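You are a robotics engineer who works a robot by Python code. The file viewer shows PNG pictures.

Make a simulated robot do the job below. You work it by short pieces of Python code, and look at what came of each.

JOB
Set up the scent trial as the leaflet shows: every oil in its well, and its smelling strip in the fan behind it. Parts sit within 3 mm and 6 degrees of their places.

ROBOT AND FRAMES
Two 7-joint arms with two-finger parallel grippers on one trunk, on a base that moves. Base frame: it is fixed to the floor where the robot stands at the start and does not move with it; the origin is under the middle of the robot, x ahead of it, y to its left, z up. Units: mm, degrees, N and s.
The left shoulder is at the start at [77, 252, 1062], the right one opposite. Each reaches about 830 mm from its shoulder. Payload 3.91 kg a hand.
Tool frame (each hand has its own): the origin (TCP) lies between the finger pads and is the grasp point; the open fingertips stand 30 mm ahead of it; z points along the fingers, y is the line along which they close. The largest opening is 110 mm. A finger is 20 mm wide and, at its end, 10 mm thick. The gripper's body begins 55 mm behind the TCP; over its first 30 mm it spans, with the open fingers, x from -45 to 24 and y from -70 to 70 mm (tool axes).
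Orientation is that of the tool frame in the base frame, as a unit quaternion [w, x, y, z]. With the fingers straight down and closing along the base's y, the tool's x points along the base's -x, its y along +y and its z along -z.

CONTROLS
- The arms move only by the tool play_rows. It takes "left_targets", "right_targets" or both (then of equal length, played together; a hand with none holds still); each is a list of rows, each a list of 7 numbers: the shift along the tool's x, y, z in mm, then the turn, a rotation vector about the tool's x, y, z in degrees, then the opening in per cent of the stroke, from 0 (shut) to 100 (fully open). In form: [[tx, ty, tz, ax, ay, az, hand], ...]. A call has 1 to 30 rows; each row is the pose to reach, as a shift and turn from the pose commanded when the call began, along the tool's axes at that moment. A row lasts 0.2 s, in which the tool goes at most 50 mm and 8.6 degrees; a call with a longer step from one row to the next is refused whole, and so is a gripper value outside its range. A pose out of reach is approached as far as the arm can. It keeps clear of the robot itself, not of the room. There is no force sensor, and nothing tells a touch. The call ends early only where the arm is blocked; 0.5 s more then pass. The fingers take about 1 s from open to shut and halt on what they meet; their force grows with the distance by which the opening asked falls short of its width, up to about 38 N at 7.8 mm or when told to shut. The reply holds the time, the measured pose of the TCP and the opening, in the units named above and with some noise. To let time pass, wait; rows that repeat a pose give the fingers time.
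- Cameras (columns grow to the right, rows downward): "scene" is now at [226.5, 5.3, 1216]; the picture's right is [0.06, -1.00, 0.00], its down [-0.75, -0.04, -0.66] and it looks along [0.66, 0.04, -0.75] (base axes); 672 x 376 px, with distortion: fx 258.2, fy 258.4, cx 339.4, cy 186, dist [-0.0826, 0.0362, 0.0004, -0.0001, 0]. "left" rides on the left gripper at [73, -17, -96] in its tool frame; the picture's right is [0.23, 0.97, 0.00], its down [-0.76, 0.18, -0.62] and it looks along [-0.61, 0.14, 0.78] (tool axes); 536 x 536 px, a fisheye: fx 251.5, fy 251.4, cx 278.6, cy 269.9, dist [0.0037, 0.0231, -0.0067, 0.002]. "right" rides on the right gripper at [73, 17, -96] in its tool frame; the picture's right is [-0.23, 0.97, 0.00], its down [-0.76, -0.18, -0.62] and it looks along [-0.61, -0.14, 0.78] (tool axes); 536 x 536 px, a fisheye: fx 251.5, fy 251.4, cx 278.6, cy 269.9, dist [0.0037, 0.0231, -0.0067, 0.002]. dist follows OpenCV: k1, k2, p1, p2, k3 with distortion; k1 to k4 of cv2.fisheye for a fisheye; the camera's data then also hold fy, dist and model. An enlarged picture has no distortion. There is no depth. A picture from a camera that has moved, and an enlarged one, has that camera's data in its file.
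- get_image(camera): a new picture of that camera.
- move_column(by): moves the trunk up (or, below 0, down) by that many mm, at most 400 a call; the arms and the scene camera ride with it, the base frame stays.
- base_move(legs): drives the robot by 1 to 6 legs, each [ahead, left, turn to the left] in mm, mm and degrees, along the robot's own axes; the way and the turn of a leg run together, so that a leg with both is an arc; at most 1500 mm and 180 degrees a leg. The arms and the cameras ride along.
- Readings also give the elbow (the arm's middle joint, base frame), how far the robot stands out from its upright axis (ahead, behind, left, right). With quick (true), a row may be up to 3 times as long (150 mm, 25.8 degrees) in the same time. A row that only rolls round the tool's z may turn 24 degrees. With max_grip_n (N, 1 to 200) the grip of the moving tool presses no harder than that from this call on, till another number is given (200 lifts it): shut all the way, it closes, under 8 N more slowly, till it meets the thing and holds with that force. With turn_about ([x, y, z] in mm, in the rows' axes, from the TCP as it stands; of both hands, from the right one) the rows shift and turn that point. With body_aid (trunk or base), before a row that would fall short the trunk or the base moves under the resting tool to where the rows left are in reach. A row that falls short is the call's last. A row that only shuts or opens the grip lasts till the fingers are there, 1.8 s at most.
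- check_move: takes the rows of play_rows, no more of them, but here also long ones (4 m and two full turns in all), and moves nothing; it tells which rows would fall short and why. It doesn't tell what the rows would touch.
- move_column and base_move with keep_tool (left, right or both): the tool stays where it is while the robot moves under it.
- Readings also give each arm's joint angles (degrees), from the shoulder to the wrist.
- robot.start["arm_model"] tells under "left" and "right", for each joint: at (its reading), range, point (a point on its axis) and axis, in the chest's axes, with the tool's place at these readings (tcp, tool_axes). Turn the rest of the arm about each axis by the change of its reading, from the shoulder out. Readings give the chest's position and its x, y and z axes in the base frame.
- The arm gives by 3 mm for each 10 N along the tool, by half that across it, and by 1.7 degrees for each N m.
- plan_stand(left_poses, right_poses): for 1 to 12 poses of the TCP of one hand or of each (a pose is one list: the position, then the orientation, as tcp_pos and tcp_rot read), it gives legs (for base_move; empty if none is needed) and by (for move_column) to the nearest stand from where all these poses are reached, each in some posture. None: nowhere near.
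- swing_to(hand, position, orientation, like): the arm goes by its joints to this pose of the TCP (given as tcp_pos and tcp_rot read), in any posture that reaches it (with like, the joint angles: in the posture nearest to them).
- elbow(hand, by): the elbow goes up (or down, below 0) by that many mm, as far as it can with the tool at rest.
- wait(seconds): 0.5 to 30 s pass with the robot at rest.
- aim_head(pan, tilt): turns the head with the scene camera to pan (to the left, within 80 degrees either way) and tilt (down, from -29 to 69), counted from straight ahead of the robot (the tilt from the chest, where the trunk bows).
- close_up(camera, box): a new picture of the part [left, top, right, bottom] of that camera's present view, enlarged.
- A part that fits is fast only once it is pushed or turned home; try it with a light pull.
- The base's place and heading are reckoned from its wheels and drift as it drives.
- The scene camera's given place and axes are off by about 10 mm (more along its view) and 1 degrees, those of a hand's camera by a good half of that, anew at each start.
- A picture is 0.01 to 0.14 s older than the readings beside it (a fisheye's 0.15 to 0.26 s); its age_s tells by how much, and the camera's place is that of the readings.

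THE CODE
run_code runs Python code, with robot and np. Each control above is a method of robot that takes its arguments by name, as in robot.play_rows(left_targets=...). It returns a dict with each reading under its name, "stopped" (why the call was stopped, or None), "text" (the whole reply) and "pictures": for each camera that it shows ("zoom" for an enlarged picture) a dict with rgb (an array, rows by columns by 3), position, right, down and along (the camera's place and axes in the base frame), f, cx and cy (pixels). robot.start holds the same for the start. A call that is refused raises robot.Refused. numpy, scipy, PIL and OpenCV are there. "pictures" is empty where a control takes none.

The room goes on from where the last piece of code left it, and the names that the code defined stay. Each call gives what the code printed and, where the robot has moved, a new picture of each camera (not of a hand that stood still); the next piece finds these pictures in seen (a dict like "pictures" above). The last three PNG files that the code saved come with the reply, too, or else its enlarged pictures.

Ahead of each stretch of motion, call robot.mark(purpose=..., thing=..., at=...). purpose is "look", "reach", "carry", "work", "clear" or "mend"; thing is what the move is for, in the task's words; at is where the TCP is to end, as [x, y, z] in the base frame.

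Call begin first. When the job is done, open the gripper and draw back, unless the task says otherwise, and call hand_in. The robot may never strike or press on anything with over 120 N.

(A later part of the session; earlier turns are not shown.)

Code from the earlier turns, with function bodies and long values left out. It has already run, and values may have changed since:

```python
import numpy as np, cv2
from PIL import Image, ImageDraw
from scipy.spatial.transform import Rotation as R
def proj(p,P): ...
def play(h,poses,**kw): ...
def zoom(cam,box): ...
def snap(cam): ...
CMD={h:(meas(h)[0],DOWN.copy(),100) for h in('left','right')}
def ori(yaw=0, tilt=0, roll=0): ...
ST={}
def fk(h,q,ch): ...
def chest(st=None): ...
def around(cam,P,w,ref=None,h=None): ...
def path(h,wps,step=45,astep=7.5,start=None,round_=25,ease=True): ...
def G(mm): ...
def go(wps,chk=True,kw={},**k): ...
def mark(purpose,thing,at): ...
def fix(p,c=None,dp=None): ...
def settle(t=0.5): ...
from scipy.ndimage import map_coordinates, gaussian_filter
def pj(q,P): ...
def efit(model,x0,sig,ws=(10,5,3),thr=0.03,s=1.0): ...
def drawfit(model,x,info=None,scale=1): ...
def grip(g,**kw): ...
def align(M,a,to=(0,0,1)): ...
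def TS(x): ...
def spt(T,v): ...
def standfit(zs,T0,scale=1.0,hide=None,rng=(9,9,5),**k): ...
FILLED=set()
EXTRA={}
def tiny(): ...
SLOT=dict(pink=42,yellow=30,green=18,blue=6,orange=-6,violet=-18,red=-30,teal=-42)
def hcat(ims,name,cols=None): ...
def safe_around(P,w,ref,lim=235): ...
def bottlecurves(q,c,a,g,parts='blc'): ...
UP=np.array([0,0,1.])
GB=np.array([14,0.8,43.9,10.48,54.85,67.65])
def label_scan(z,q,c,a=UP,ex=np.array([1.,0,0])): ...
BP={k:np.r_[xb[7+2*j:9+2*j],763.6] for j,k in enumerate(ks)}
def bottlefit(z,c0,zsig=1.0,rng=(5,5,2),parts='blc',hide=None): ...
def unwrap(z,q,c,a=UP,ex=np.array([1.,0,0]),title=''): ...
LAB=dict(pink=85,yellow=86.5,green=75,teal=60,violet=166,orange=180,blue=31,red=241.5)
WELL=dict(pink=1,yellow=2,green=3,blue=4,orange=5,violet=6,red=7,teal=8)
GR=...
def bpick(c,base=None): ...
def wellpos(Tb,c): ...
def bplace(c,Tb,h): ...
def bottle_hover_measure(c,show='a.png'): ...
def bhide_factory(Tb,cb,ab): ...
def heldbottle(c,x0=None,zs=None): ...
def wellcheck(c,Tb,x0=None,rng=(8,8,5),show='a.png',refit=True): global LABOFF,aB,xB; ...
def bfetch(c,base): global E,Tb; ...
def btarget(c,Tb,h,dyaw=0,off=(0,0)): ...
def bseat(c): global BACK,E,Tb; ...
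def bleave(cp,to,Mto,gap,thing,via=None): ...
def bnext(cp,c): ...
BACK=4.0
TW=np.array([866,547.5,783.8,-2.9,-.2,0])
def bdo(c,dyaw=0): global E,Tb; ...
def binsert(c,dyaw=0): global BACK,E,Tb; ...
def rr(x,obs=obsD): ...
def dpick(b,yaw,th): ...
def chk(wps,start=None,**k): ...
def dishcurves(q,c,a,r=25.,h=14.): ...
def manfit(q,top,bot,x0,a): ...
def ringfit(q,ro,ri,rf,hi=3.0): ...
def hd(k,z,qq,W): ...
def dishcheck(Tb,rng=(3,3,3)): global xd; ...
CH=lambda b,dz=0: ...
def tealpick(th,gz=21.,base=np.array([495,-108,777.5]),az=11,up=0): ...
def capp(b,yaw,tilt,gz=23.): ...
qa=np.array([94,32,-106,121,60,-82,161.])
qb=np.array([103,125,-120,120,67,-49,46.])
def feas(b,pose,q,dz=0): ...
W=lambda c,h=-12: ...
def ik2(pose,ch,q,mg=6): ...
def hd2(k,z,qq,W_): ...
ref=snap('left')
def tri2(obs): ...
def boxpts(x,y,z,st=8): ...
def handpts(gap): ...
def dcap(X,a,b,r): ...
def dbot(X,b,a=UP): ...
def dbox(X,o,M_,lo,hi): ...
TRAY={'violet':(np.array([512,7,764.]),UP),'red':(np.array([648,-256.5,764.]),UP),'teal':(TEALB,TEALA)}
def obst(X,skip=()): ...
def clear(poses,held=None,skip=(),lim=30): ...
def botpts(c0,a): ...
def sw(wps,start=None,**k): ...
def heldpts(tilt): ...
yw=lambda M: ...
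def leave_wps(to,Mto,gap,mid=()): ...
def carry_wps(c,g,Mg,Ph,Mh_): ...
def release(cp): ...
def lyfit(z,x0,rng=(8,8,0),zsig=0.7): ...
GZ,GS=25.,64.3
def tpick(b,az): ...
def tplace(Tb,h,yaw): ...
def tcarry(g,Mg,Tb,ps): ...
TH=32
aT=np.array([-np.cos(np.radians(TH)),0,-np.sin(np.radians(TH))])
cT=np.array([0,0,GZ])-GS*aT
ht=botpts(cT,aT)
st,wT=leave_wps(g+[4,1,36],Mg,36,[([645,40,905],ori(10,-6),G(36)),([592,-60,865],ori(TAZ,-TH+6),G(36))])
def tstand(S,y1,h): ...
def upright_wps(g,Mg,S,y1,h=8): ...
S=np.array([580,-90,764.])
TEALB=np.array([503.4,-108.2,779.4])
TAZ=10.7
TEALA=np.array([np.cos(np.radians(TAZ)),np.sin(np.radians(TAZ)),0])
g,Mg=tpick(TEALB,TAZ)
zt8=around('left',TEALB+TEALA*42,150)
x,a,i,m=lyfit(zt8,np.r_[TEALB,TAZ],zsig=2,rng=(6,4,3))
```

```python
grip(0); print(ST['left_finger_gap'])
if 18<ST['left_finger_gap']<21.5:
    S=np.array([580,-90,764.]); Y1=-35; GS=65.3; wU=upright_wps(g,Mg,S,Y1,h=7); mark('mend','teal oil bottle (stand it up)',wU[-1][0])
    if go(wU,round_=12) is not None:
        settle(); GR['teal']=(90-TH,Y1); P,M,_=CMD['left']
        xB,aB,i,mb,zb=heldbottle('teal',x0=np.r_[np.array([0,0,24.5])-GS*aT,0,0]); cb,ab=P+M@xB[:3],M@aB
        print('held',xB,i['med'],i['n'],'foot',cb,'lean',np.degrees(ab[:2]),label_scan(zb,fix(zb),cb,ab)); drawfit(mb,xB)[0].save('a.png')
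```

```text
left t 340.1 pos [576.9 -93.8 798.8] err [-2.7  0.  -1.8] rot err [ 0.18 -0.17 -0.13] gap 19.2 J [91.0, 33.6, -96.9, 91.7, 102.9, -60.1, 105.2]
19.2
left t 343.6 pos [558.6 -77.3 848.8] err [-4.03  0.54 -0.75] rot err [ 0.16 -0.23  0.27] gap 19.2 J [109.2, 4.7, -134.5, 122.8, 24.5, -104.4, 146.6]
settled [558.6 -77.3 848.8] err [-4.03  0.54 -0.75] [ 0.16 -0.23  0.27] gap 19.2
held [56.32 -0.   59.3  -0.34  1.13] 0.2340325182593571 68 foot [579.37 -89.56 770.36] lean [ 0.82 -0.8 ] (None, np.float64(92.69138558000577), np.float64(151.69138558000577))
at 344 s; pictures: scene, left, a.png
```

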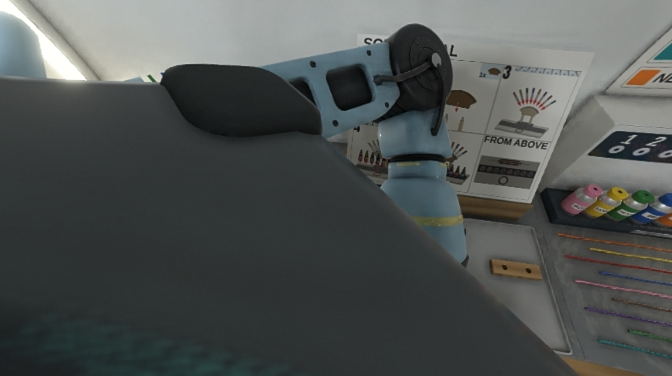

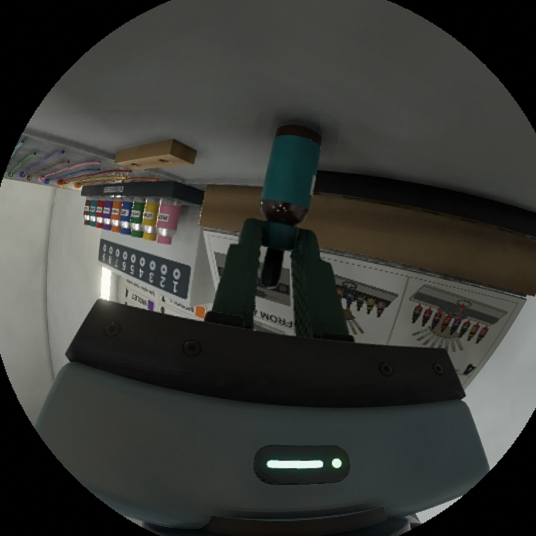

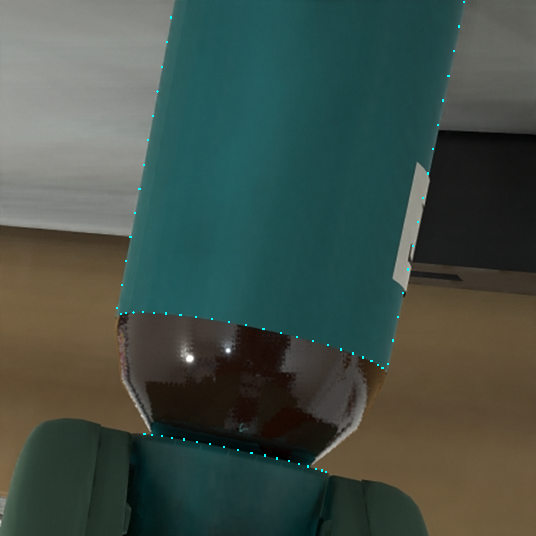

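```python
P,M,_=CMD['left']; M2=align(M,aB,UP); tgt=lambda z:np.r_[cb[:2],z]-M2@xB[:3]
mark('mend','teal oil bottle (stand it up)',tgt(763.5))
play('left',[(tgt(z),M2,0) for z in(767.5,765,763.5)]); settle()
zq=around('left',np.r_[cb[:2],772],70); Image.fromarray(np.clip(zq['rgb']*1.8,0,255).astype(np.uint8)).save('a.png')
```

```text
left t 344.9 pos [557.1 -76.3 844.2] err [-4.4   0.44  1.93] rot err [-0.16 -0.72  0.28] gap 19.1 J [105.8, 6.0, -133.4, 122.0, 20.7, -107.3, 144.4]
settled [557.1 -76.3 844.2] err [-4.4   0.44  1.93] [-0.16 -0.72  0.28] gap 19.1
at 345 s; pictures: scene, left, a.png
```

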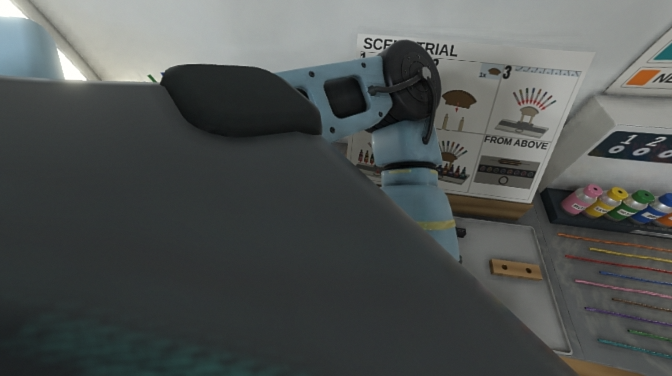

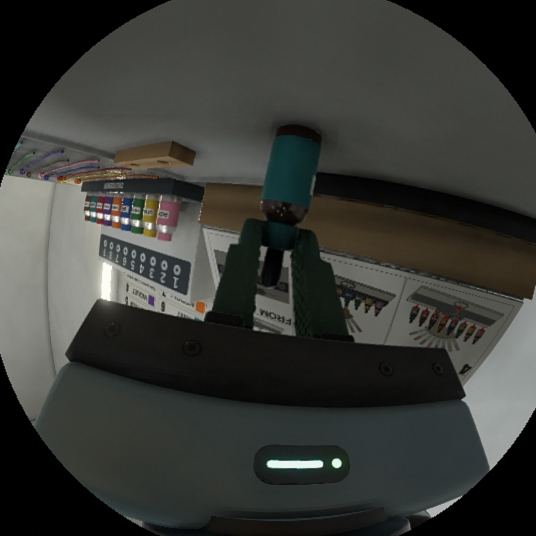

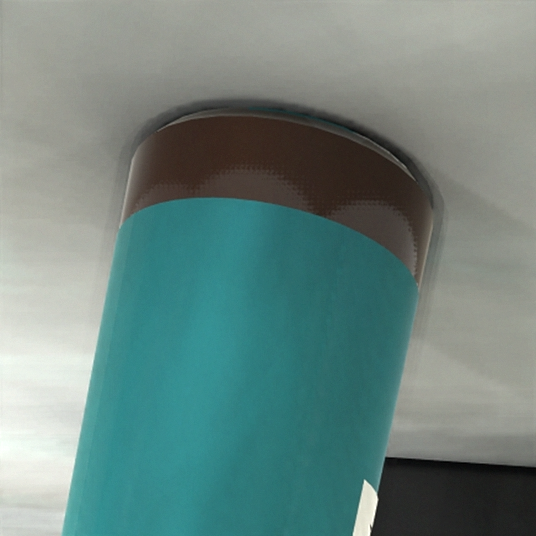

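```python
P,M,_=CMD['left']; P=P+[0,0,2.2]; BP['teal']=np.r_[cb[:2],765.8]; LAB['teal']=28.7; GR['teal']=(24,-97)
g2,M2=bpick('teal'); Ph,Mh_=bplace('teal',TW,11); capc=BP['teal']+[0,0,63]
wS=[]
for f in (.25,.5,.75):
    Mf=ori(Y1+(-97-Y1)*f,58+(24-58)*f); wS.append((capc+[0,0,4]-Mf@[0,0,24],Mf,G(52)))
wS.append((g2+[0,0,3],M2,G(44)))
def carry_wps(c,g,Mg,Ph,Mh_):
    y0,y1=yw(Mg),yw(Mh_); yy=lambda f:y0+(y1-y0)*f
    return [(g+[0,0,35],Mg,0),([620,-20,915],ori(yy(.2),18),0),([660,72,935],ori(yy(.42),11),0),([712,170,945],ori(yy(.62),9),0),([757,300,935],ori(yy(.86),15),0),(Ph+[-2,-9,35],Mh_,0),(Ph,Mh_,0)]
wC=carry_wps('teal',g2,M2,Ph,Mh_); t=chk(wS+[(g2,M2,0)]+wC+[(bplace('teal',TW,-15)[0],Mh_,0)],round_=15); print(yw(Mh_),t)
TRAY['teal']=(BP['teal'],UP); print(clear(sw(wS,start=(P,M,G(52)),round_=10))); print(clear(sw(wC+[(bplace('teal',TW,-15)[0],Mh_,G(27))],start=(g2,M2,0),round_=40),heldpts(24),skip=('teal','floor')))
if 'every row' in t:
    mark('mend','teal oil bottle (grip anew)',g2); play('left',[(P,M,0),(P,M,G(52))])
    if go(wS,round_=10) is not None:
        settle(); z=around('left',BP['teal']+[0,0,36],100); base,i,m=bottlefit(z,BP['teal'],zsig=2.0,rng=(7,7,4)); print(base,i['med'],i['n'],label_scan(z,fix(z),base)); drawfit(m,base)[0].save('a.png')
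```

```text
51.39999999999999 every row is in reach
{'teal': (11.6, 36)}
{'stand': (29.7, 46), 'well7': (13.4, 82), 'strips': (24.4, 81)}
left t 346.2 pos [558.8 -76.6 842.5] err [-2.7   0.14 -1.97] rot err [ 0.42 -0.16 -0.18] gap 52.1 J [106.1, 6.3, -133.4, 122.4, 20.8, -106.6, 144.1]
left t 349.4 pos [576.3 -79.6 851.3] err [-4.21  0.68  0.19] rot err [ 0.45 -0.05 -0.12] gap 44.6 J [118.7, 33.0, -126.5, 121.3, 53.9, -42.7, 53.4]
settled [576.3 -79.5 851.3] err [-4.21  0.78  0.19] [ 0.45 -0.05 -0.12] gap 44.6
[579.15 -90.06 765.09] 0.3803960921082381 114 (None, np.float64(94.1359855281002), np.float64(91.1359855281002))
at 350 s; pictures: scene, left, a.png
```

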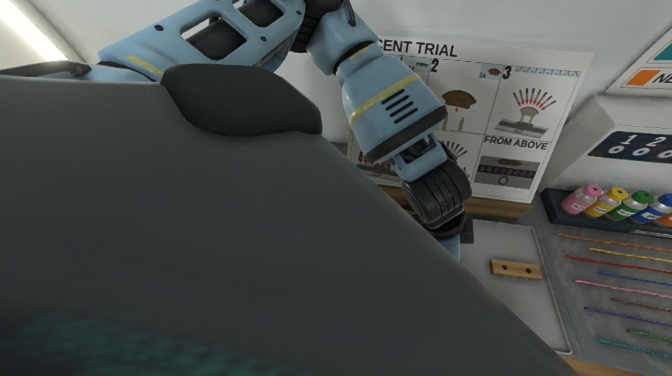

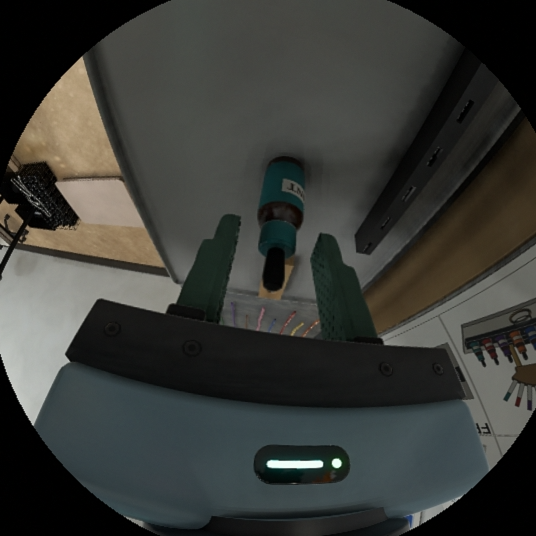

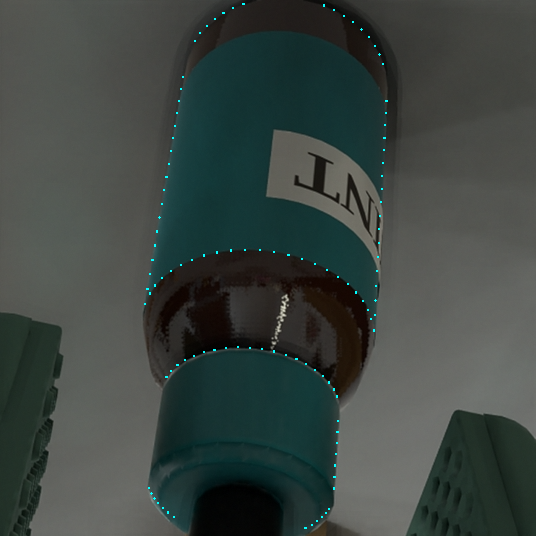

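```python
LAB['teal']=30.; TRAY.pop('teal',None)
bfetch('teal',np.array([579.2,-90.0,765.7]))
```

```text
left t 350.6 pos [576.7 -80.5 845.3] err [-3.64  0.21 -2.71] rot err [ 0.45 -0.05 -0.12] gap 31.9 J [118.1, 32.9, -126.6, 120.9, 53.2, -42.6, 53.5]
left t 351.2 pos [574.5 -79.4 848.1] err [-5.84  1.31  0.09] rot err [ 0.37 -0.12 -0.11] gap 19.5 J [118.2, 33.0, -126.5, 121.1, 53.4, -42.6, 53.5]
left t 356.2 pos [782.8 393.3 876.5] err [-4.49  1.59  0.14] rot err [ 0.33 -0.18  0.01] gap 19.4 J [126.2, 114.5, -124.9, 129.9, 48.9, -87.7, 118.4]
settled [782.5 393.1 876.9] err [-4.79  1.39  0.54] [ 0.18 -0.12 -0.  ] gap 19.4
held [25.02  0.09 78.63 -0.25  0.26] med 0.21 80
Traceback (most recent call last):
  File "code119", line 35, in wellcheck
    Tb,i,m=standfit(zs,Tb,hide=bhide_factory(Tb,cb,ab),rng=rng); o,Ms=TS(Tb); e=Ms.T@(cb-wellpos(Tb,c))
           ~~~~~~~~^^^^^^^^^^^^^^^^^^^^^^^^^^^^^^^^^^^^^^^^^^^^
  File "code64", line 17, in standfit
    T0=np.array(T0,float); x,i,m=standfit0(zs,T0,scale,ws=(2,),hide=hide); T0[:3]+=coarse(m(T0),rng)
                                 ~~~~~~~~~^^^^^^^^^^^^^^^^^^^^^^^^^^^^^^^
  File "code76", line 15, in standfit0
    Q=[fix(z) for z in zs]; o,M=TS(T0); sel=[]; cs=standcurves(GS,M.T@(Q[0]['position']-o))
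                                                   ~~~~~~~~~~~^^^^^^^^^^^^^^^^^^^^^^^^^^^^^
  File "code76", line 3, in standcurves
    sh,sw,uw,hw,rh,rw,bu,bv,wu=g; cs={}
    ^^^^^^^^^^^^^^^^^^^^^^^^^^
TypeError: cannot unpack non-iterable float object
at 357 s; pictures: scene, left, 1295_zoom.png, 1296_zoom.png, 1297_zoom.png
```

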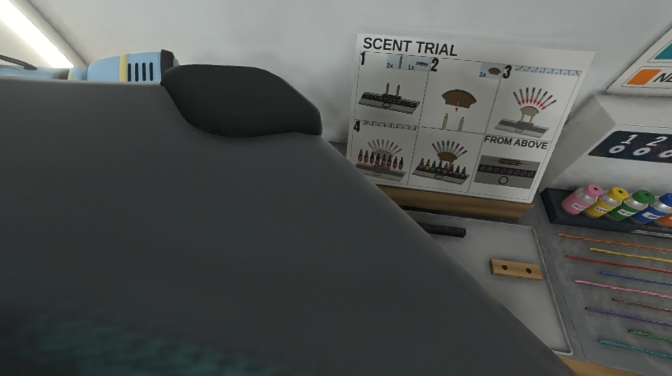

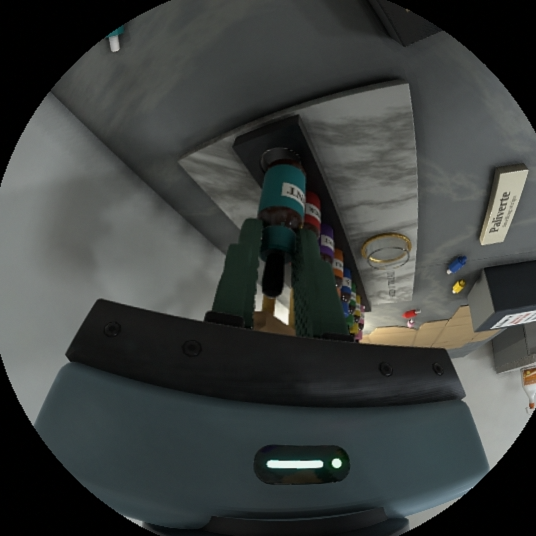

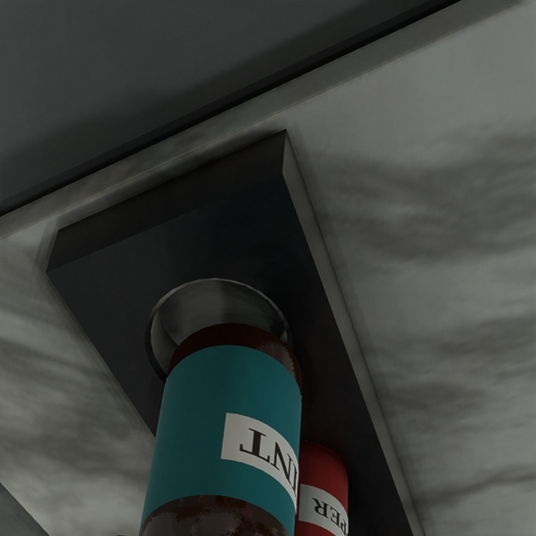

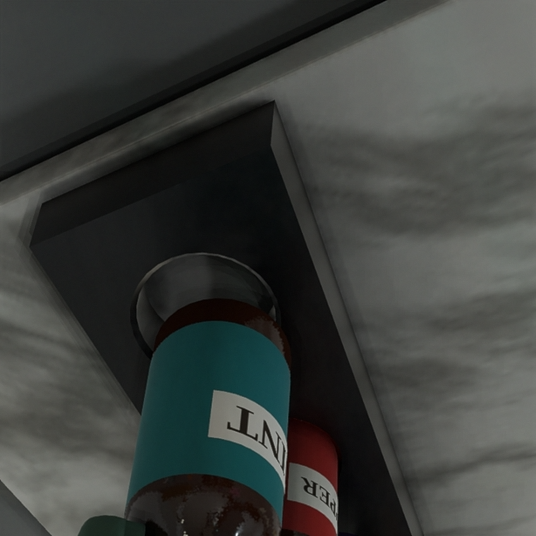

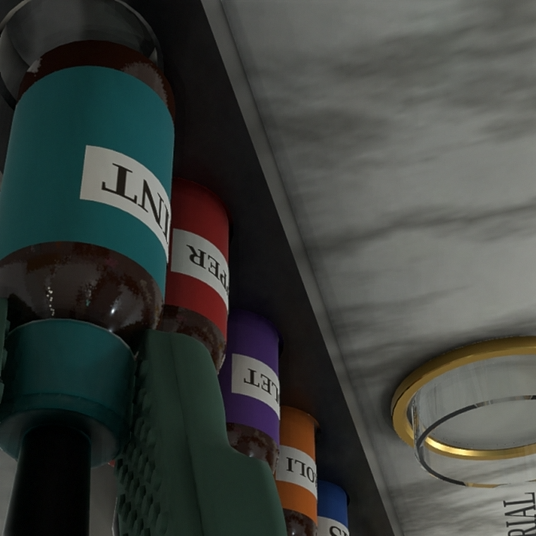

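```python
GS=np.array([70,44,63,0,6.09,15.77,16,60,25.]); print(list(EXTRA))
def wellcheck(c,Tb,x0=None,rng=(8,8,5),show='a.png',refit=True):
    global xB,aB
    P,M,_=CMD['left']; ims=[]
    if refit:
        xB,aB,i,mb,zb=heldbottle(c,x0); print('held',xB,'med',round(i['med'],2),i['n']); ims=drawfit(mb,xB)
    cb,ab=P+M@xB[:3],M@aB; ref=snap('left')
    zs=[safe_around(spt(Tb,p),w,ref) for p,w in(([-125,-150,-10],125),([-63,-160,0],110),([-115,-20,-10],110))]
    Tb,i,m=standfit(zs,Tb,hide=bhide_factory(Tb,cb,ab),rng=rng); o,Ms=TS(Tb); e=Ms.T@(cb-wellpos(Tb,c))
    print('holder',Tb,round(i['med'],2),i['n'],'\nfoot - well',e,'lean',np.degrees((Ms.T@ab)[:2]))
    if refit:
        s=label_scan(zb,fix(zb),cb,ab,Ms[:,0]); print('label',s and [None if t is None else round(t%360) for t in s],'(wanted 115..245)')
    if show: hcat([im.resize((450,450),Image.LANCZOS) for im in ims+drawfit(m,Tb)],show)
    else: tiny()
    return Tb,e
c='teal'; Tb,E=wellcheck(c,TW)
```

```text
['mfront', 'mback1', 'mback2', 'ml1', 'ml2', 'mr1', 'mr2', 'ring']
held [25.02  0.09 78.63 -0.25  0.25] med 0.22 80
holder [867.65 547.46 783.71  -2.89   0.24  -0.11] 0.17 240 
foot - well [-4.01  1.71 10.04] lean [ 0.09 -0.06]
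label [None, 244, 241] (wanted 115..245)
at 357 s; pictures: a.png
```

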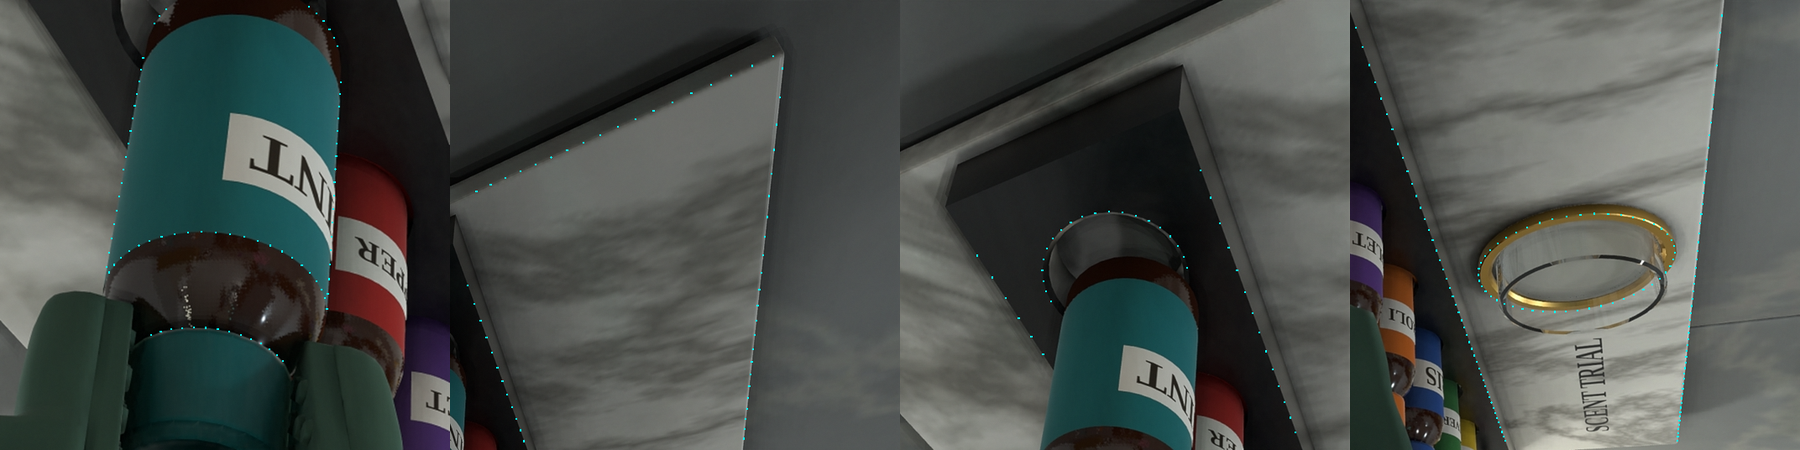

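```python
print(bdo(c,0), BACK)
```

```text
left t 357.4 pos [788.2 389.8 871.4] err [-2.47 -0.27  1.09] rot err [ 0.28 -0.17  0.13] gap 19.4 J [126.3, 113.3, -125.8, 128.9, 48.9, -86.8, 119.1]
settled [788.  389.8 871.5] err [-2.67 -0.27  1.19] [ 0.34 -0.02  0.17] gap 19.4
holder [867.37 548.19 782.66  -2.89   0.16  -0.11] 0.07 259 
foot - well [-0.1  -0.54  5.15] lean [0.08 0.  ]
left t 359.0 pos [787.  390.6 862.9] err [-3.51  0.48  1.75] rot err [ 0.3  -0.32 -0.01] gap 19.4 J [125.7, 112.7, -127.4, 128.4, 47.4, -85.1, 120.5]
settled [787.1 390.6 862.8] err [-3.41  0.48  1.65] [ 0.3  -0.32 -0.01] gap 19.4
holder [867.18 548.1  782.05  -2.88   0.42  -0.21] 0.09 256 
foot - well [ 0.06 -0.36 -3.95] lean [-0.26 -0.11]
left t 360.3 pos [786.6 388.8 854.3] err [-3.91 -1.32  4.2 ] rot err [ 0.64 -0.31  0.2 ] gap 19.4 J [121.8, 109.9, -127.8, 126.8, 47.3, -82.0, 123.3]
settled [786.6 388.8 854.3] err [-3.91 -1.32  4.2 ] [ 0.64 -0.31  0.2 ] gap 19.4
held [24.65  0.12 78.17 -0.39 -0.5 ] med 0.25 71
holder [867.26 548.42 778.78  -2.94   0.3   -0.33] 0.1 247 
foot - well [  0.26  -0.57 -11.33] lean [-0.48 -0.9 ]
label [None, 244, 241] (wanted 115..245)
True 3.365013784028082
at 361 s; pictures: scene, left, b.png
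```

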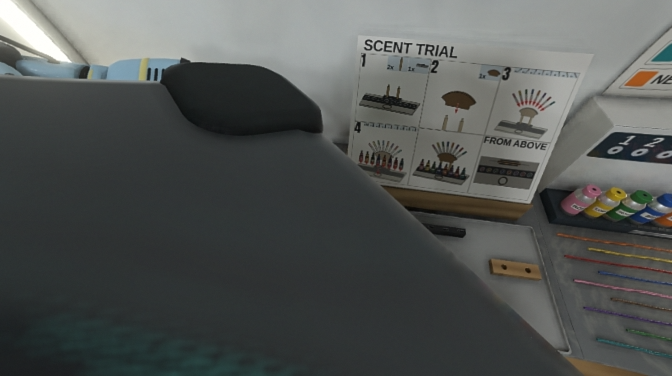

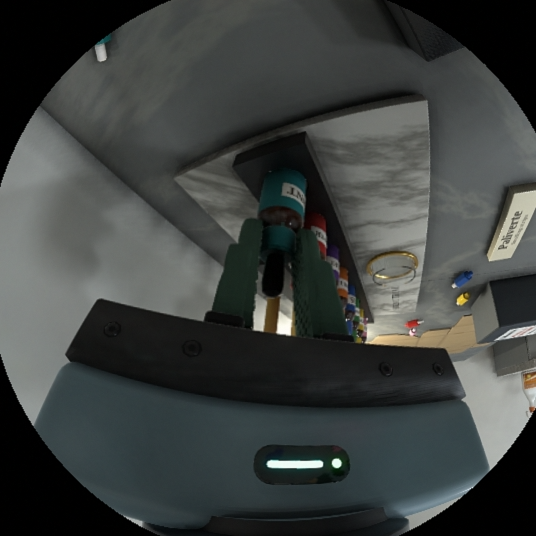

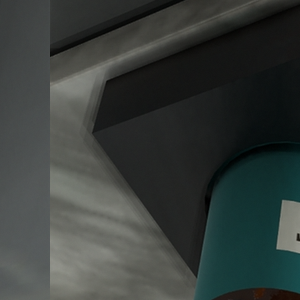

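```python
FILLED.add(8); P,M,_=CMD['left']; P=P+[0,0,BACK]
for end,tl,y in (([680,520,905],56,-3),([670,500,895],56,5),([660,540,900],58,-3),([670,480,890],55,12)):
    wE=[(P+[-6,-7,56],M,G(27)),([745,415,925],ori(32,28),G(50)),([705,475,920],ori((32+y)/2,44),G(80)),(end,ori(y,tl),100)]
    print(end,chk(wE,round_=30)[:200],clear(sw(wE,start=(P,M,G(27)),round_=30),lim=40))
    q_=np.array(ST['left_joint angles'])
    for w_ in wE: e_,q_=ik2((np.array(w_[0],float),w_[1]),chest(),q_,mg=3)
    print('   ',round(e_,1),np.round(q_))
```

```text
[680, 520, 905] left hand would fall short: row 5, 6, 7, 8, 9, 10, 11 (row 5: joint 4 at its end (1 is at the shoulder); short by 18.0 mm and 6.0 degrees; another posture of the arm reaches the last pose; with body_a {'strips': (25.5, 0), 'well7': (13.8, 0), 'well8': (-0.4, 0)}
    0.0 [  52.  124. -130.  135.  -63.  -67.  166.]
[670, 500, 895] left hand would fall short: row 5, 6, 7, 8, 9, 10 (row 5: joint 4 at its end (1 is at the shoulder); short by 22.0 mm and 6.0 degrees; another posture of the arm reaches the last pose; with body_aid t {'strips': (25.5, 0), 'well7': (13.8, 0), 'well8': (-0.4, 0)}
    0.0 [  46.  116. -126.  141.  -50.  -79.  164.]
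[660, 540, 900] left hand would fall short: row 5, 6, 7, 8, 9, 10, 11 (row 5: joint 4 at its end (1 is at the shoulder); short by 20.0 mm and 6.0 degrees; another posture of the arm reaches the last pose; with body_a {'strips': (25.5, 0), 'well7': (13.8, 0), 'well8': (-0.4, 0)}
    0.0 [  56.  123. -139.  132.  -68.  -72.  169.]
[670, 480, 890] left hand would fall short: row 5, 6, 7, 8, 9, 10 (row 5: joint 4 at its end (1 is at the shoulder); short by 15.0 mm and 4.0 degrees; the last pose is in reach with the trunk moved by 50.0 mm; with b {'strips': (25.5, 0), 'well7': (13.8, 0), 'well8': (-0.4, 0)}
    16.3 [  29.  108. -110.  141.  -42.  -89.  169.]
at 361 s; pictures: scene
```

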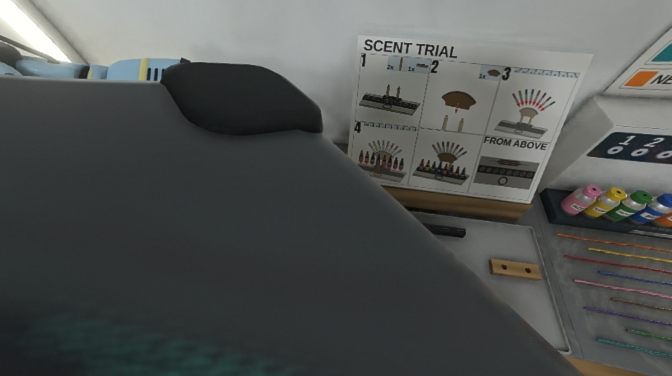

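```python
for end,tl,y in (([690,590,915],52,-5),([680,570,905],52,0),([690,600,915],50,-15),([670,600,910],50,5)):
    wE=[(P+[-4,-5,56],M,G(27)),([768,425,922],ori(32,18),G(40)),([742,510,925],ori((32+y)/2,26),G(70)),(end,ori(y,tl),100)]
    print(end,chk(wE,round_=30)[:200],clear(sw(wE,start=(P,M,G(27)),round_=30)[4:],lim=40))
    q_=np.array(ST['left_joint angles'])
    for w_ in path('left',wE): e_,q_=ik2((np.array(w_[0],float),w_[1]),chest(),q_,mg=3)
    print('   ',round(e_,1),np.round(q_),np.round(fk('left',q_,chest())[2][3] if fk('left',q_,chest())[2].shape==(7,3) else 0))
    qq=fix({'cam':'left','pose':(np.array(end,float),ori(y,tl)),**{k:ref[k] for k in ref if k not in('pose','cam')}})
    print('   ',np.round([proj(qq,spt(TW,v))[0] for v in([0,150,150],[0,0,225],[0,-150,150],[-63,154,0],[-63,-154,0],[-126,0,0])]).tolist())
```

```text
[690, 590, 915] left hand would fall short: row 12 (row 12: joint 2, 7 at its end (1 is at the shoulder); short by 4.0 mm and 1.0 degrees; another posture of the arm reaches the last pose; with body_aid the robot loo {'well7': (31.6, 0), 'well8': (19.5, 0)}
    6.3 [  74.  144. -132.  124.  -75.  -33.  169.] [ 436.  596. 1321.]
    [[353.0, 299.0], [224.0, 340.0], [120.0, 257.0], [396.0, 172.0], [125.0, 123.0], [262.0, 98.0]]
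[680, 570, 905] every row is in reach {'well7': (31.0, 0), 'well8': (18.5, 0)}
    0.0 [  76.  144. -135.  129.  -66.  -36.  161.] [ 432.  600. 1313.]
    [[348.0, 305.0], [227.0, 346.0], [120.0, 266.0], [393.0, 188.0], [128.0, 128.0], [277.0, 116.0]]
[690, 600, 915] left hand would fall short: row 11, 12, 13 (row 11: joint 2, 7 at its end (1 is at the shoulder); short by 5.0 mm and 1.0 degrees; another posture of the arm reaches the last pose; with body_aid the r {'well7': (31.2, 0), 'well8': (18.8, 0)}
    23.7 [  74.  144. -132.  122.  -83.  -30.  169.] [ 436.  596. 1321.]
    [[372.0, 308.0], [240.0, 347.0], [145.0, 266.0], [409.0, 172.0], [145.0, 142.0], [260.0, 108.0]]
[670, 600, 910] every row is in reach {'well7': (31.3, 0), 'well8': (18.9, 0)}
    0.0 [  72.  144. -134.  127.  -65.  -36.  167.] [ 439.  593. 1328.]
    [[311.0, 300.0], [190.0, 340.0], [88.0, 260.0], [354.0, 183.0], [97.0, 125.0], [235.0, 113.0]]
at 361 s; pictures: scene
```

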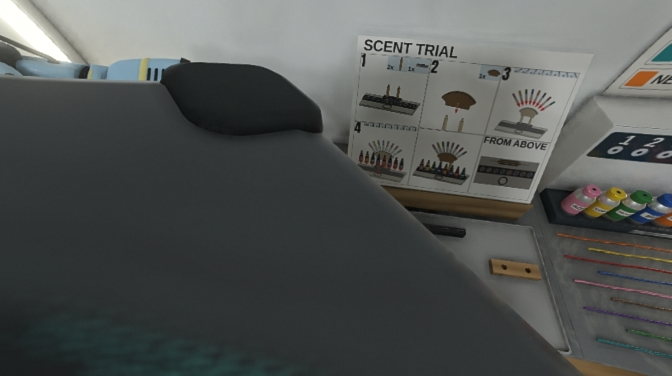

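```python
import cv2
poly=np.array([(95,290),(435,337),(472,395),(500,480),(250,545),(28,420),(62,355)],np.float32)
angs=np.radians(np.linspace(-50,50,8)); KP=np.array([spt(TW,[0,186*np.sin(a),40.7+186*np.cos(a)]) for a in angs]+[spt(TW,[-63,v,h]) for v in(-154,154) for h in(0,78)])
base_ref={k:ref[k] for k in ref if k not in('pose','cam')}; sh=np.array([434,293,1175.]); cand=[]
for x in (620,660,700,740):
  for y in range(60,661,40):
    for z in (905,935):
      for tl in range(10,61,10):
        for ya in range(-80,81,10):
            Me=ori(ya,tl); p=np.array([x,y,z],float); wr=p-190*Me[:,2]
            if np.linalg.norm(wr-sh)<295: continue
            qq=fix({'cam':'left','pose':(p,Me),**base_ref}); uv=proj(qq,KP)
            if np.linalg.norm(uv-[278.6,269.9],axis=1).max()>250 or ((KP-qq['position'])@qq['along']).min()<0: continue
            if max(cv2.pointPolygonTest(poly,(float(u),float(v)),True) for u,v in uv)>-3: continue
            d=spt(TW,[0,0,150])-qq['position']; obl=np.degrees(np.arccos(d[0]/np.linalg.norm(d)))
            cost=max(np.linalg.norm(p-P)/45,np.degrees(R.from_matrix(Me@M.T).magnitude())/7.5)
            cand.append((round(cost,1),x,y,z,tl,ya,round(obl)))
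cand.sort(); print(len(cand)); n=0
for cd in cand:
    if cd[6]>58: continue
    pose=(np.array(cd[1:4],float),ori(cd[5],cd[4])); e_,q_=ik2(pose,chest(),np.array(ST['left_joint angles']),mg=8)
    if e_<1 and q_[4]>0 and not clear([(*pose,100)],lim=40):
        print(cd,np.round(q_)); n+=1
        if n>11: break
```

```text
358
at 361 s; pictures: none, as the robot has not moved
```

```python
n=0; n2=0
for cd in cand:
    pose=(np.array(cd[1:4],float),ori(cd[5],cd[4]))
    if clear([(*pose,100)],lim=35): continue
    e_,q_=ik2(pose,chest(),np.array(ST['left_joint angles']),mg=6)
    if e_<1:
        print(cd,np.round(q_)); n+=1
        if n>45: break
```

```text
(np.float64(10.4), 620, 500, 935, 60, -20, 5) [  45.  121. -141.  135.  -88.  -82.  166.]
at 361 s; pictures: none, as the robot has not moved
```

```python
for end,tl,y in (([660,560,905],60,0),([660,560,925],58,-5),([640,560,920],58,0),([660,540,915],60,-10),([650,580,915],60,8),([670,560,900],62,5),([640,540,930],58,-10)):
    wE=[(P+[-4,-5,56],M,G(27)),([768,425,922],ori(32,18),G(40)),([735,505,925],ori((32+y)/2,28),G(70)),(end,ori(y,tl),100)]
    qq=fix({'cam':'left','pose':(np.array(end,float),ori(y,tl)),**base_ref}); uv=proj(qq,KP)
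    print(end,tl,y,chk(wE,round_=30)[:130],round(max(cv2.pointPolygonTest(poly,(float(u),float(v)),True) for u,v in uv),1),clear(sw(wE,start=(P,M,G(27)),round_=30)[9:],lim=40))
```

```text
[660, 560, 905] 60 0 every row is in reach 10.0 {'well7': (35.7, 0), 'well8': (25.4, 0)}
[660, 560, 925] 58 -5 every row is in reach 2.4 {'well7': (35.8, 0), 'well8': (25.7, 0)}
[640, 560, 920] 58 0 every row is in reach 1.1 {'well7': (35.7, 0), 'well8': (25.4, 0)}
[660, 540, 915] 60 -10 every row is in reach 5.6 {'well7': (35.8, 0), 'well8': (25.6, 0)}
[650, 580, 915] 60 8 every row is in reach 0.9 {'well7': (35.7, 0), 'well8': (25.5, 0)}
[670, 560, 900] 62 5 every row is in reach 10.6 {'well7': (35.7, 0), 'well8': (25.5, 0)}
[640, 540, 930] 58 -10 every row is in reach -3.4 {'well7': (35.8, 0), 'well8': (25.6, 0)}
at 361 s; pictures: scene
```

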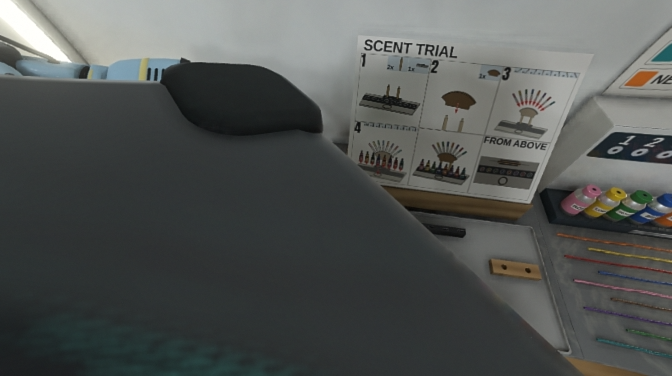

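```python
end=np.array([640,550,930.]); wE=[(P+[-4,-5,56],M,G(27)),([768,425,924],ori(32,18),G(40)),([730,500,930],ori(13,28),G(70)),(end,ori(-5,58),100)]
t=chk(wE,round_=30); print(t)
if 'every row' in t:
    release('teal'); mark('clear','scent trial set-up',end)
    if go(wE,round_=30) is not None:
        settle(); ref=snap('left'); zF=around('left',spt(TW,[0,0,150]),250,ref); zB=around('left',spt(TW,[-70,0,25]),290,ref)
        hcat([Image.fromarray(z['rgb'][::-1,::-1]).resize((900,900),Image.LANCZOS) for z in (zF,zB)],'a.png')
```

```text
every row is in reach
left t 361.5 pos [787.5 391.1 856.5] err [-3.01  0.98  3.03] rot err [ 0.58 -0.19  0.16] gap 27.5 J [121.8, 110.3, -127.3, 126.8, 47.5, -82.1, 122.7]
left t 365.1 pos [636.6 550.6 931.8] err [-3.4  0.6  1.8] rot err [ 0.27 -0.12 -0.22] gap 110.0 J [70.2, 145.7, -142.5, 133.4, -83.2, -50.2, 168.0]
settled [636.8 550.4 931.6] err [-3.2  0.4  1.6] [ 0.22 -0.06 -0.12] gap 110.0
at 366 s; pictures: scene, left, a.png
```

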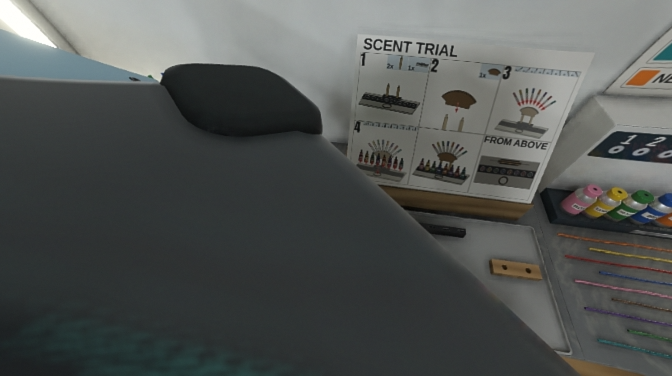

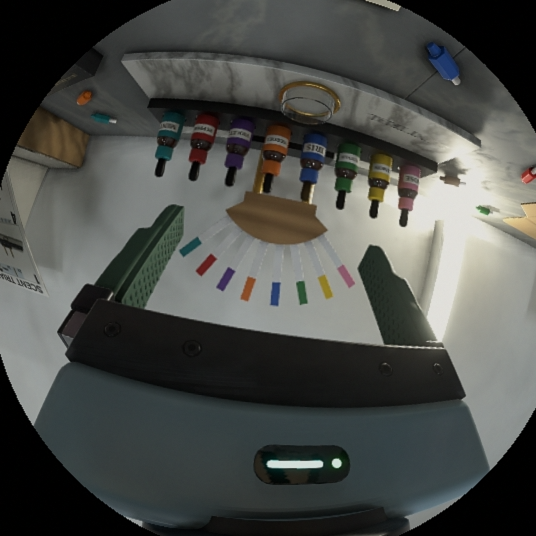

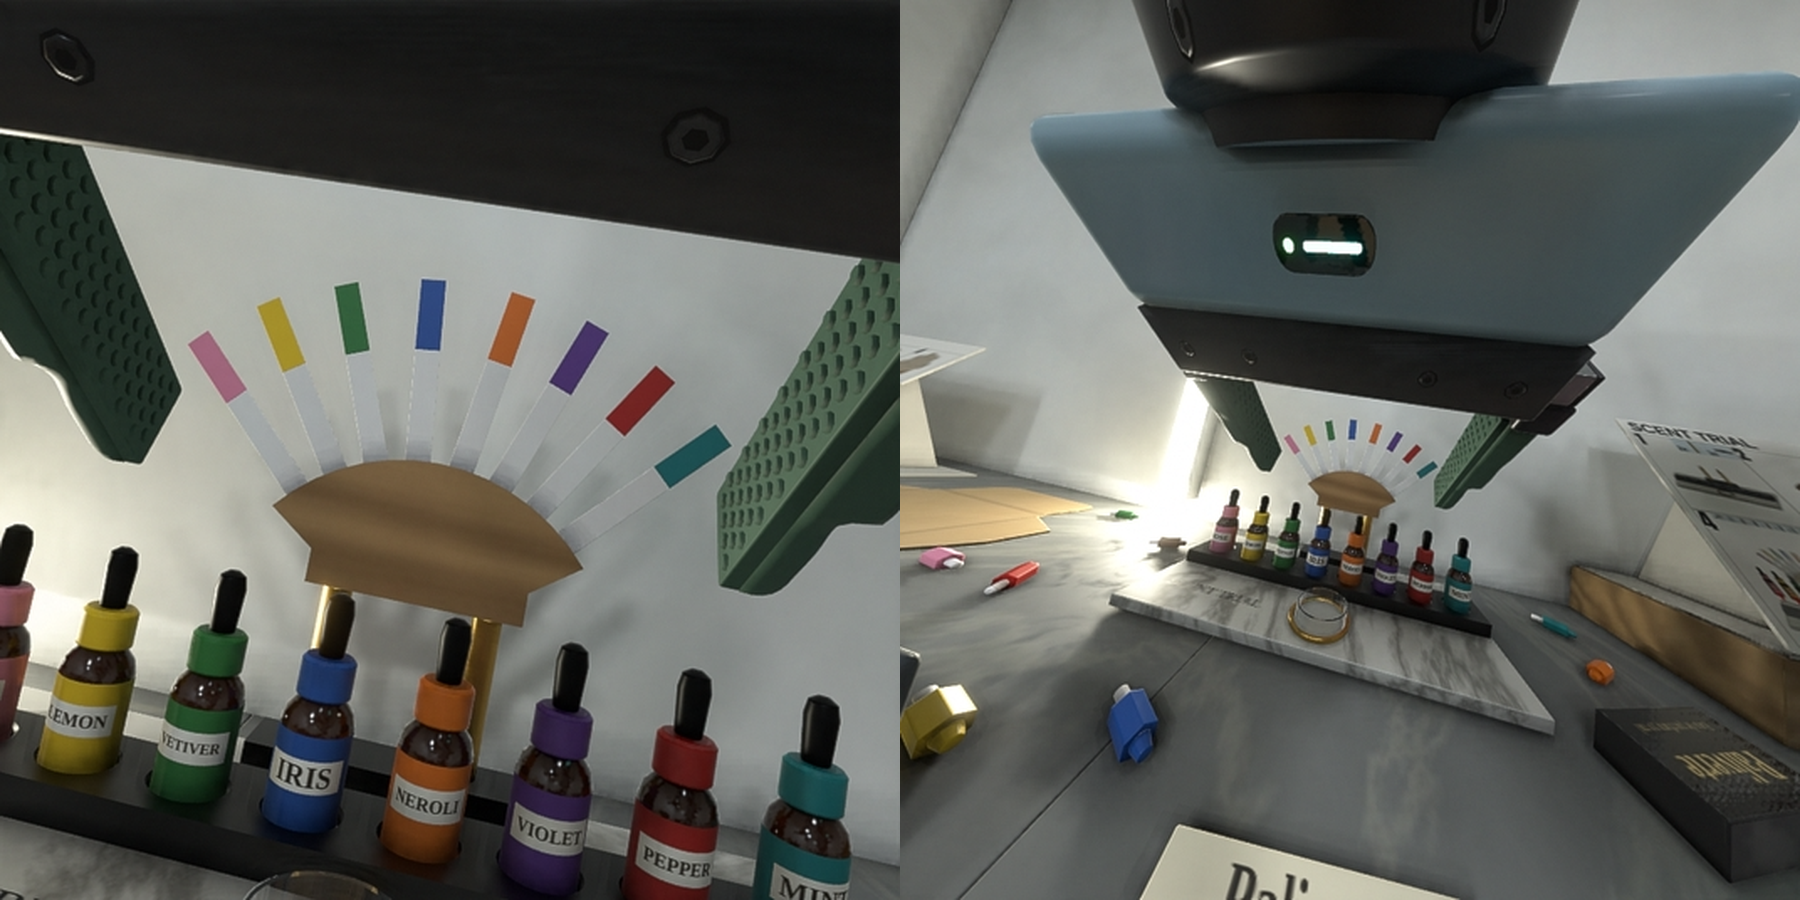

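```python
zs=[safe_around(spt(TW,[-90,d,0]),90,ref) for d in(-140,0,140)]
Tf,i,m=standfit(zs,TW,hide=bhide_factory(TW,None,None),rng=(6,6,5)); print('holder',Tf,i['med'],i['n']); o,Ms=TS(Tf)
def rect(z,u0,vr,wr,s=4):
    q=fix(z); V,Wv=np.meshgrid(np.arange(vr[1],vr[0],-1/s),np.arange(wr[1],wr[0],-1/s)); X=o+np.stack([np.full_like(V,u0),V,Wv],-1)@Ms.T; uv=pj(q,X)
    return np.stack([map_coordinates(z['rgb'][...,k].astype(float),[uv[...,1],uv[...,0]],order=1) for k in range(3)],-1),V,Wv
zS=around('left',spt(Tf,[0,0,165]),190,ref); im,V,Wv=rect(zS,0,(-170,170),(60,240))
from scipy import ndimage as ndi
sat=(im.max(2)-im.min(2))/(im.max(2)+5); rad=np.hypot(V,Wv-40.7); lab,n=ndi.label(ndi.binary_opening((sat>0.22)&(rad>125)&(rad<192),iterations=3)); res=[]
for k in range(1,n+1):
    mk=lab==k
    if not 3000<mk.sum()<10000: continue
    X=np.c_[V[mk],Wv[mk]-40.7]; cc=X.mean(0); ev,evec=np.linalg.eigh(np.cov(X.T)); d=evec[:,1]*np.sign(evec[:,1]@cc); L=np.sqrt(12*ev)
    res.append((np.degrees(np.arctan2(cc[0],cc[1])),np.linalg.norm(cc+d*L[1]/2),np.degrees(np.arctan2(d[0],d[1])),L[1],L[0]))
for r_ in sorted(res,reverse=True): print('strip at %.1f deg: tip radius %.1f, own direction %.1f, band %.1f x %.1f'%r_)
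print('SLOT',SLOT)
ims=[]
for cn in sorted(WELL,key=WELL.get):
    b0=wellpos(Tf,cn)+[0,0,-12]; z=around('left',b0+[0,0,45],75,ref); q=fix(z); ax=lambda x:R.from_euler('xy',x[3:5],degrees=True).as_matrix()@Ms[:,2]
    def mm(x):
        cs=bottlecurves(q,x[:3],ax(x),np.r_[14,14,GB[2:]]); cs.pop('l0'); return [(z,q,Pk,0) for k,Pk in cs.items() if not k.startswith('c1')]
    x0=np.r_[b0,0,0]; x,i=efit(mm,x0,[0.3,3,3,3,0.3],ws=(8,5,3)); s=label_scan(z,q,x[:3],ax(x),Ms[:,0])
    print(cn,'off',np.round(Ms.T@(x[:3]-b0),1),'lean',round(x[3],1),'label',s and [None if t is None else round(t%360) for t in s[:2]])
Image.fromarray(im.astype(np.uint8)).save('a.png')
```

```text
holder [867.32 548.09 784.12  -2.61  -0.36  -0.08] 0.39355983384712395 210
strip at 54.1 deg: tip radius 188.9, own direction 9.4, band 41.4 x 14.3
strip at 44.0 deg: tip radius 182.0, own direction 45.8, band 35.0 x 11.6
strip at 31.8 deg: tip radius 181.9, own direction 33.7, band 35.6 x 12.7
strip at 19.4 deg: tip radius 179.2, own direction 20.9, band 33.5 x 11.4
strip at 5.9 deg: tip radius 179.4, own direction 5.7, band 34.0 x 11.8
strip at -7.8 deg: tip radius 179.8, own direction -9.3, band 34.3 x 12.1
strip at -19.8 deg: tip radius 180.0, own direction -21.1, band 33.8 x 11.4
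strip at -31.8 deg: tip radius 180.2, own direction -33.0, band 34.1 x 11.9
strip at -43.8 deg: tip radius 180.2, own direction -44.8, band 33.9 x 11.7
strip at -62.3 deg: tip radius 173.8, own direction -26.5, band 27.3 x 7.3
SLOT {'pink': 42, 'yellow': 30, 'green': 18, 'blue': 6, 'orange': -6, 'violet': -18, 'red': -30, 'teal': -42}
pink off [-0.1  0.6 -0.8] lean 0.3 label [None, 244]
yellow off [-0.   0.2 -0.6] lean 0.2 label [None, 246]
green off [ 0.1 -0.3 -0.6] lean 0.1 label [None, 245]
blue off [ 0.   0.6 -0.9] lean 0.0 label [None, 247]
orange off [-0.2 -0.2 -0.5] lean 0.0 label [119, 245]
violet off [ 0.   0.5 -0.8] lean -0.1 label [115, None]
red off [-0.   0.5 -0.9] lean -0.2 label [115, None]
teal off [ 0.2  0.3 -0.6] lean -0.2 label [120, None]
at 366 s; pictures: a.png
```

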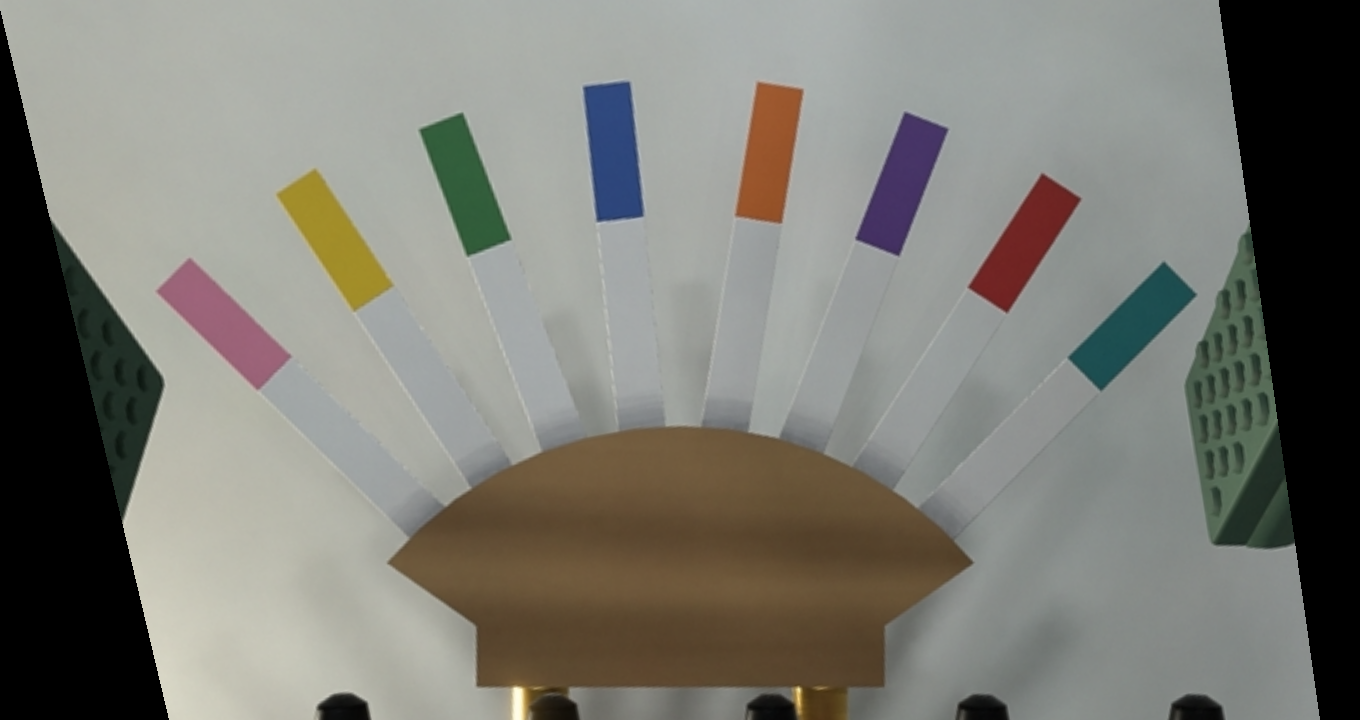

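```python
q=fix(zS); img=zS['rgb'].astype(float)
def samp(vw): uv=pj(q,o+np.concatenate([np.zeros(vw.shape[:-1]+(1,)),vw],-1)@Ms.T); return np.stack([map_coordinates(img[...,k],[uv[...,1],uv[...,0]],order=1) for k in range(3)],-1)
for cn,an in SLOT.items():
    a=np.radians(an); d=np.array([np.sin(a),np.cos(a)]); nn=np.array([np.cos(a),-np.sin(a)]); pts=[]
    for r0,r1 in((95.5,100),(150,160),(165,176)):
        rs=np.arange(r0,r1,.5); ts=np.arange(-14,14.01,.1); I=samp(np.array([0,40.7])+rs[:,None,None]*d+ts[None,:,None]*nn).mean(0)
        gm=np.linalg.norm(ndi.gaussian_filter1d(I,3,axis=0,order=1),axis=1); sc=np.sqrt(gm[:-120]*gm[120:]); tc=ts[60:-60]
        if r0<100: sc=sc*(abs(tc)<3)
        pts.append(((r0+r1)/2,tc[sc.argmax()]))
    pts=np.array(pts); k,b=np.polyfit(pts[:,0],pts[:,1],1); print('%-7s mouth %.1f  lean %.1f deg  foot %.1f  middle %.1f'%(cn,pts[0,1],np.degrees(k),k*70.5+b,k*125+b))
zc=zoom('scene',[350,120,540,200]); Image.fromarray(zc['rgb']).resize((1344,756),Image.LANCZOS).save('a.png')
```

```text
pink    mouth 1.3  lean 3.7 deg  foot -0.5  middle 3.1
yellow  mouth 0.8  lean 3.7 deg  foot -1.0  middle 2.6
green   mouth 0.4  lean 3.0 deg  foot -1.0  middle 1.9
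blue    mouth -0.3  lean 0.0 deg  foot -0.3  middle -0.3
orange  mouth -1.8  lean -3.1 deg  foot -0.3  middle -3.2
violet  mouth -1.8  lean -3.1 deg  foot -0.3  middle -3.2
red     mouth -2.0  lean -2.8 deg  foot -0.7  middle -3.3
teal    mouth -2.1  lean -2.7 deg  foot -0.8  middle -3.4
at 366 s; pictures: a.png
```

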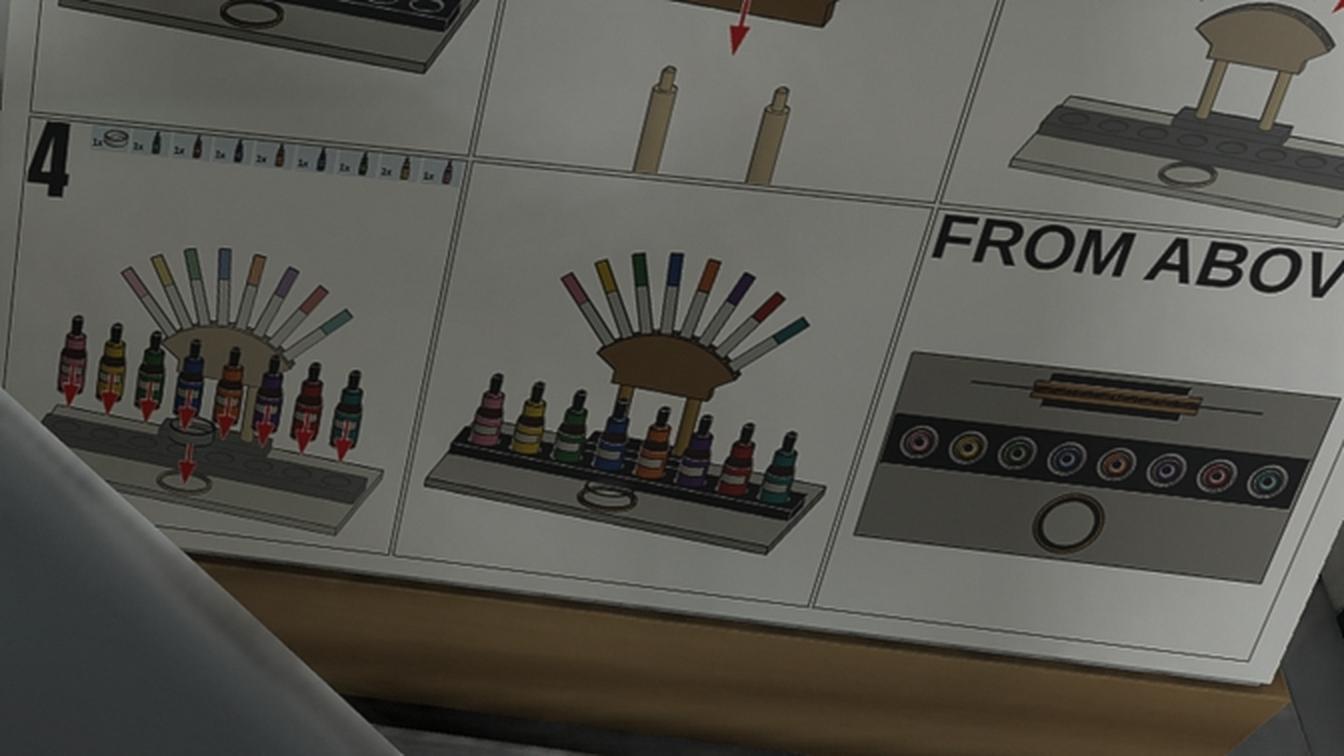

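Request:
hand_in()

```text
Handed in.
```

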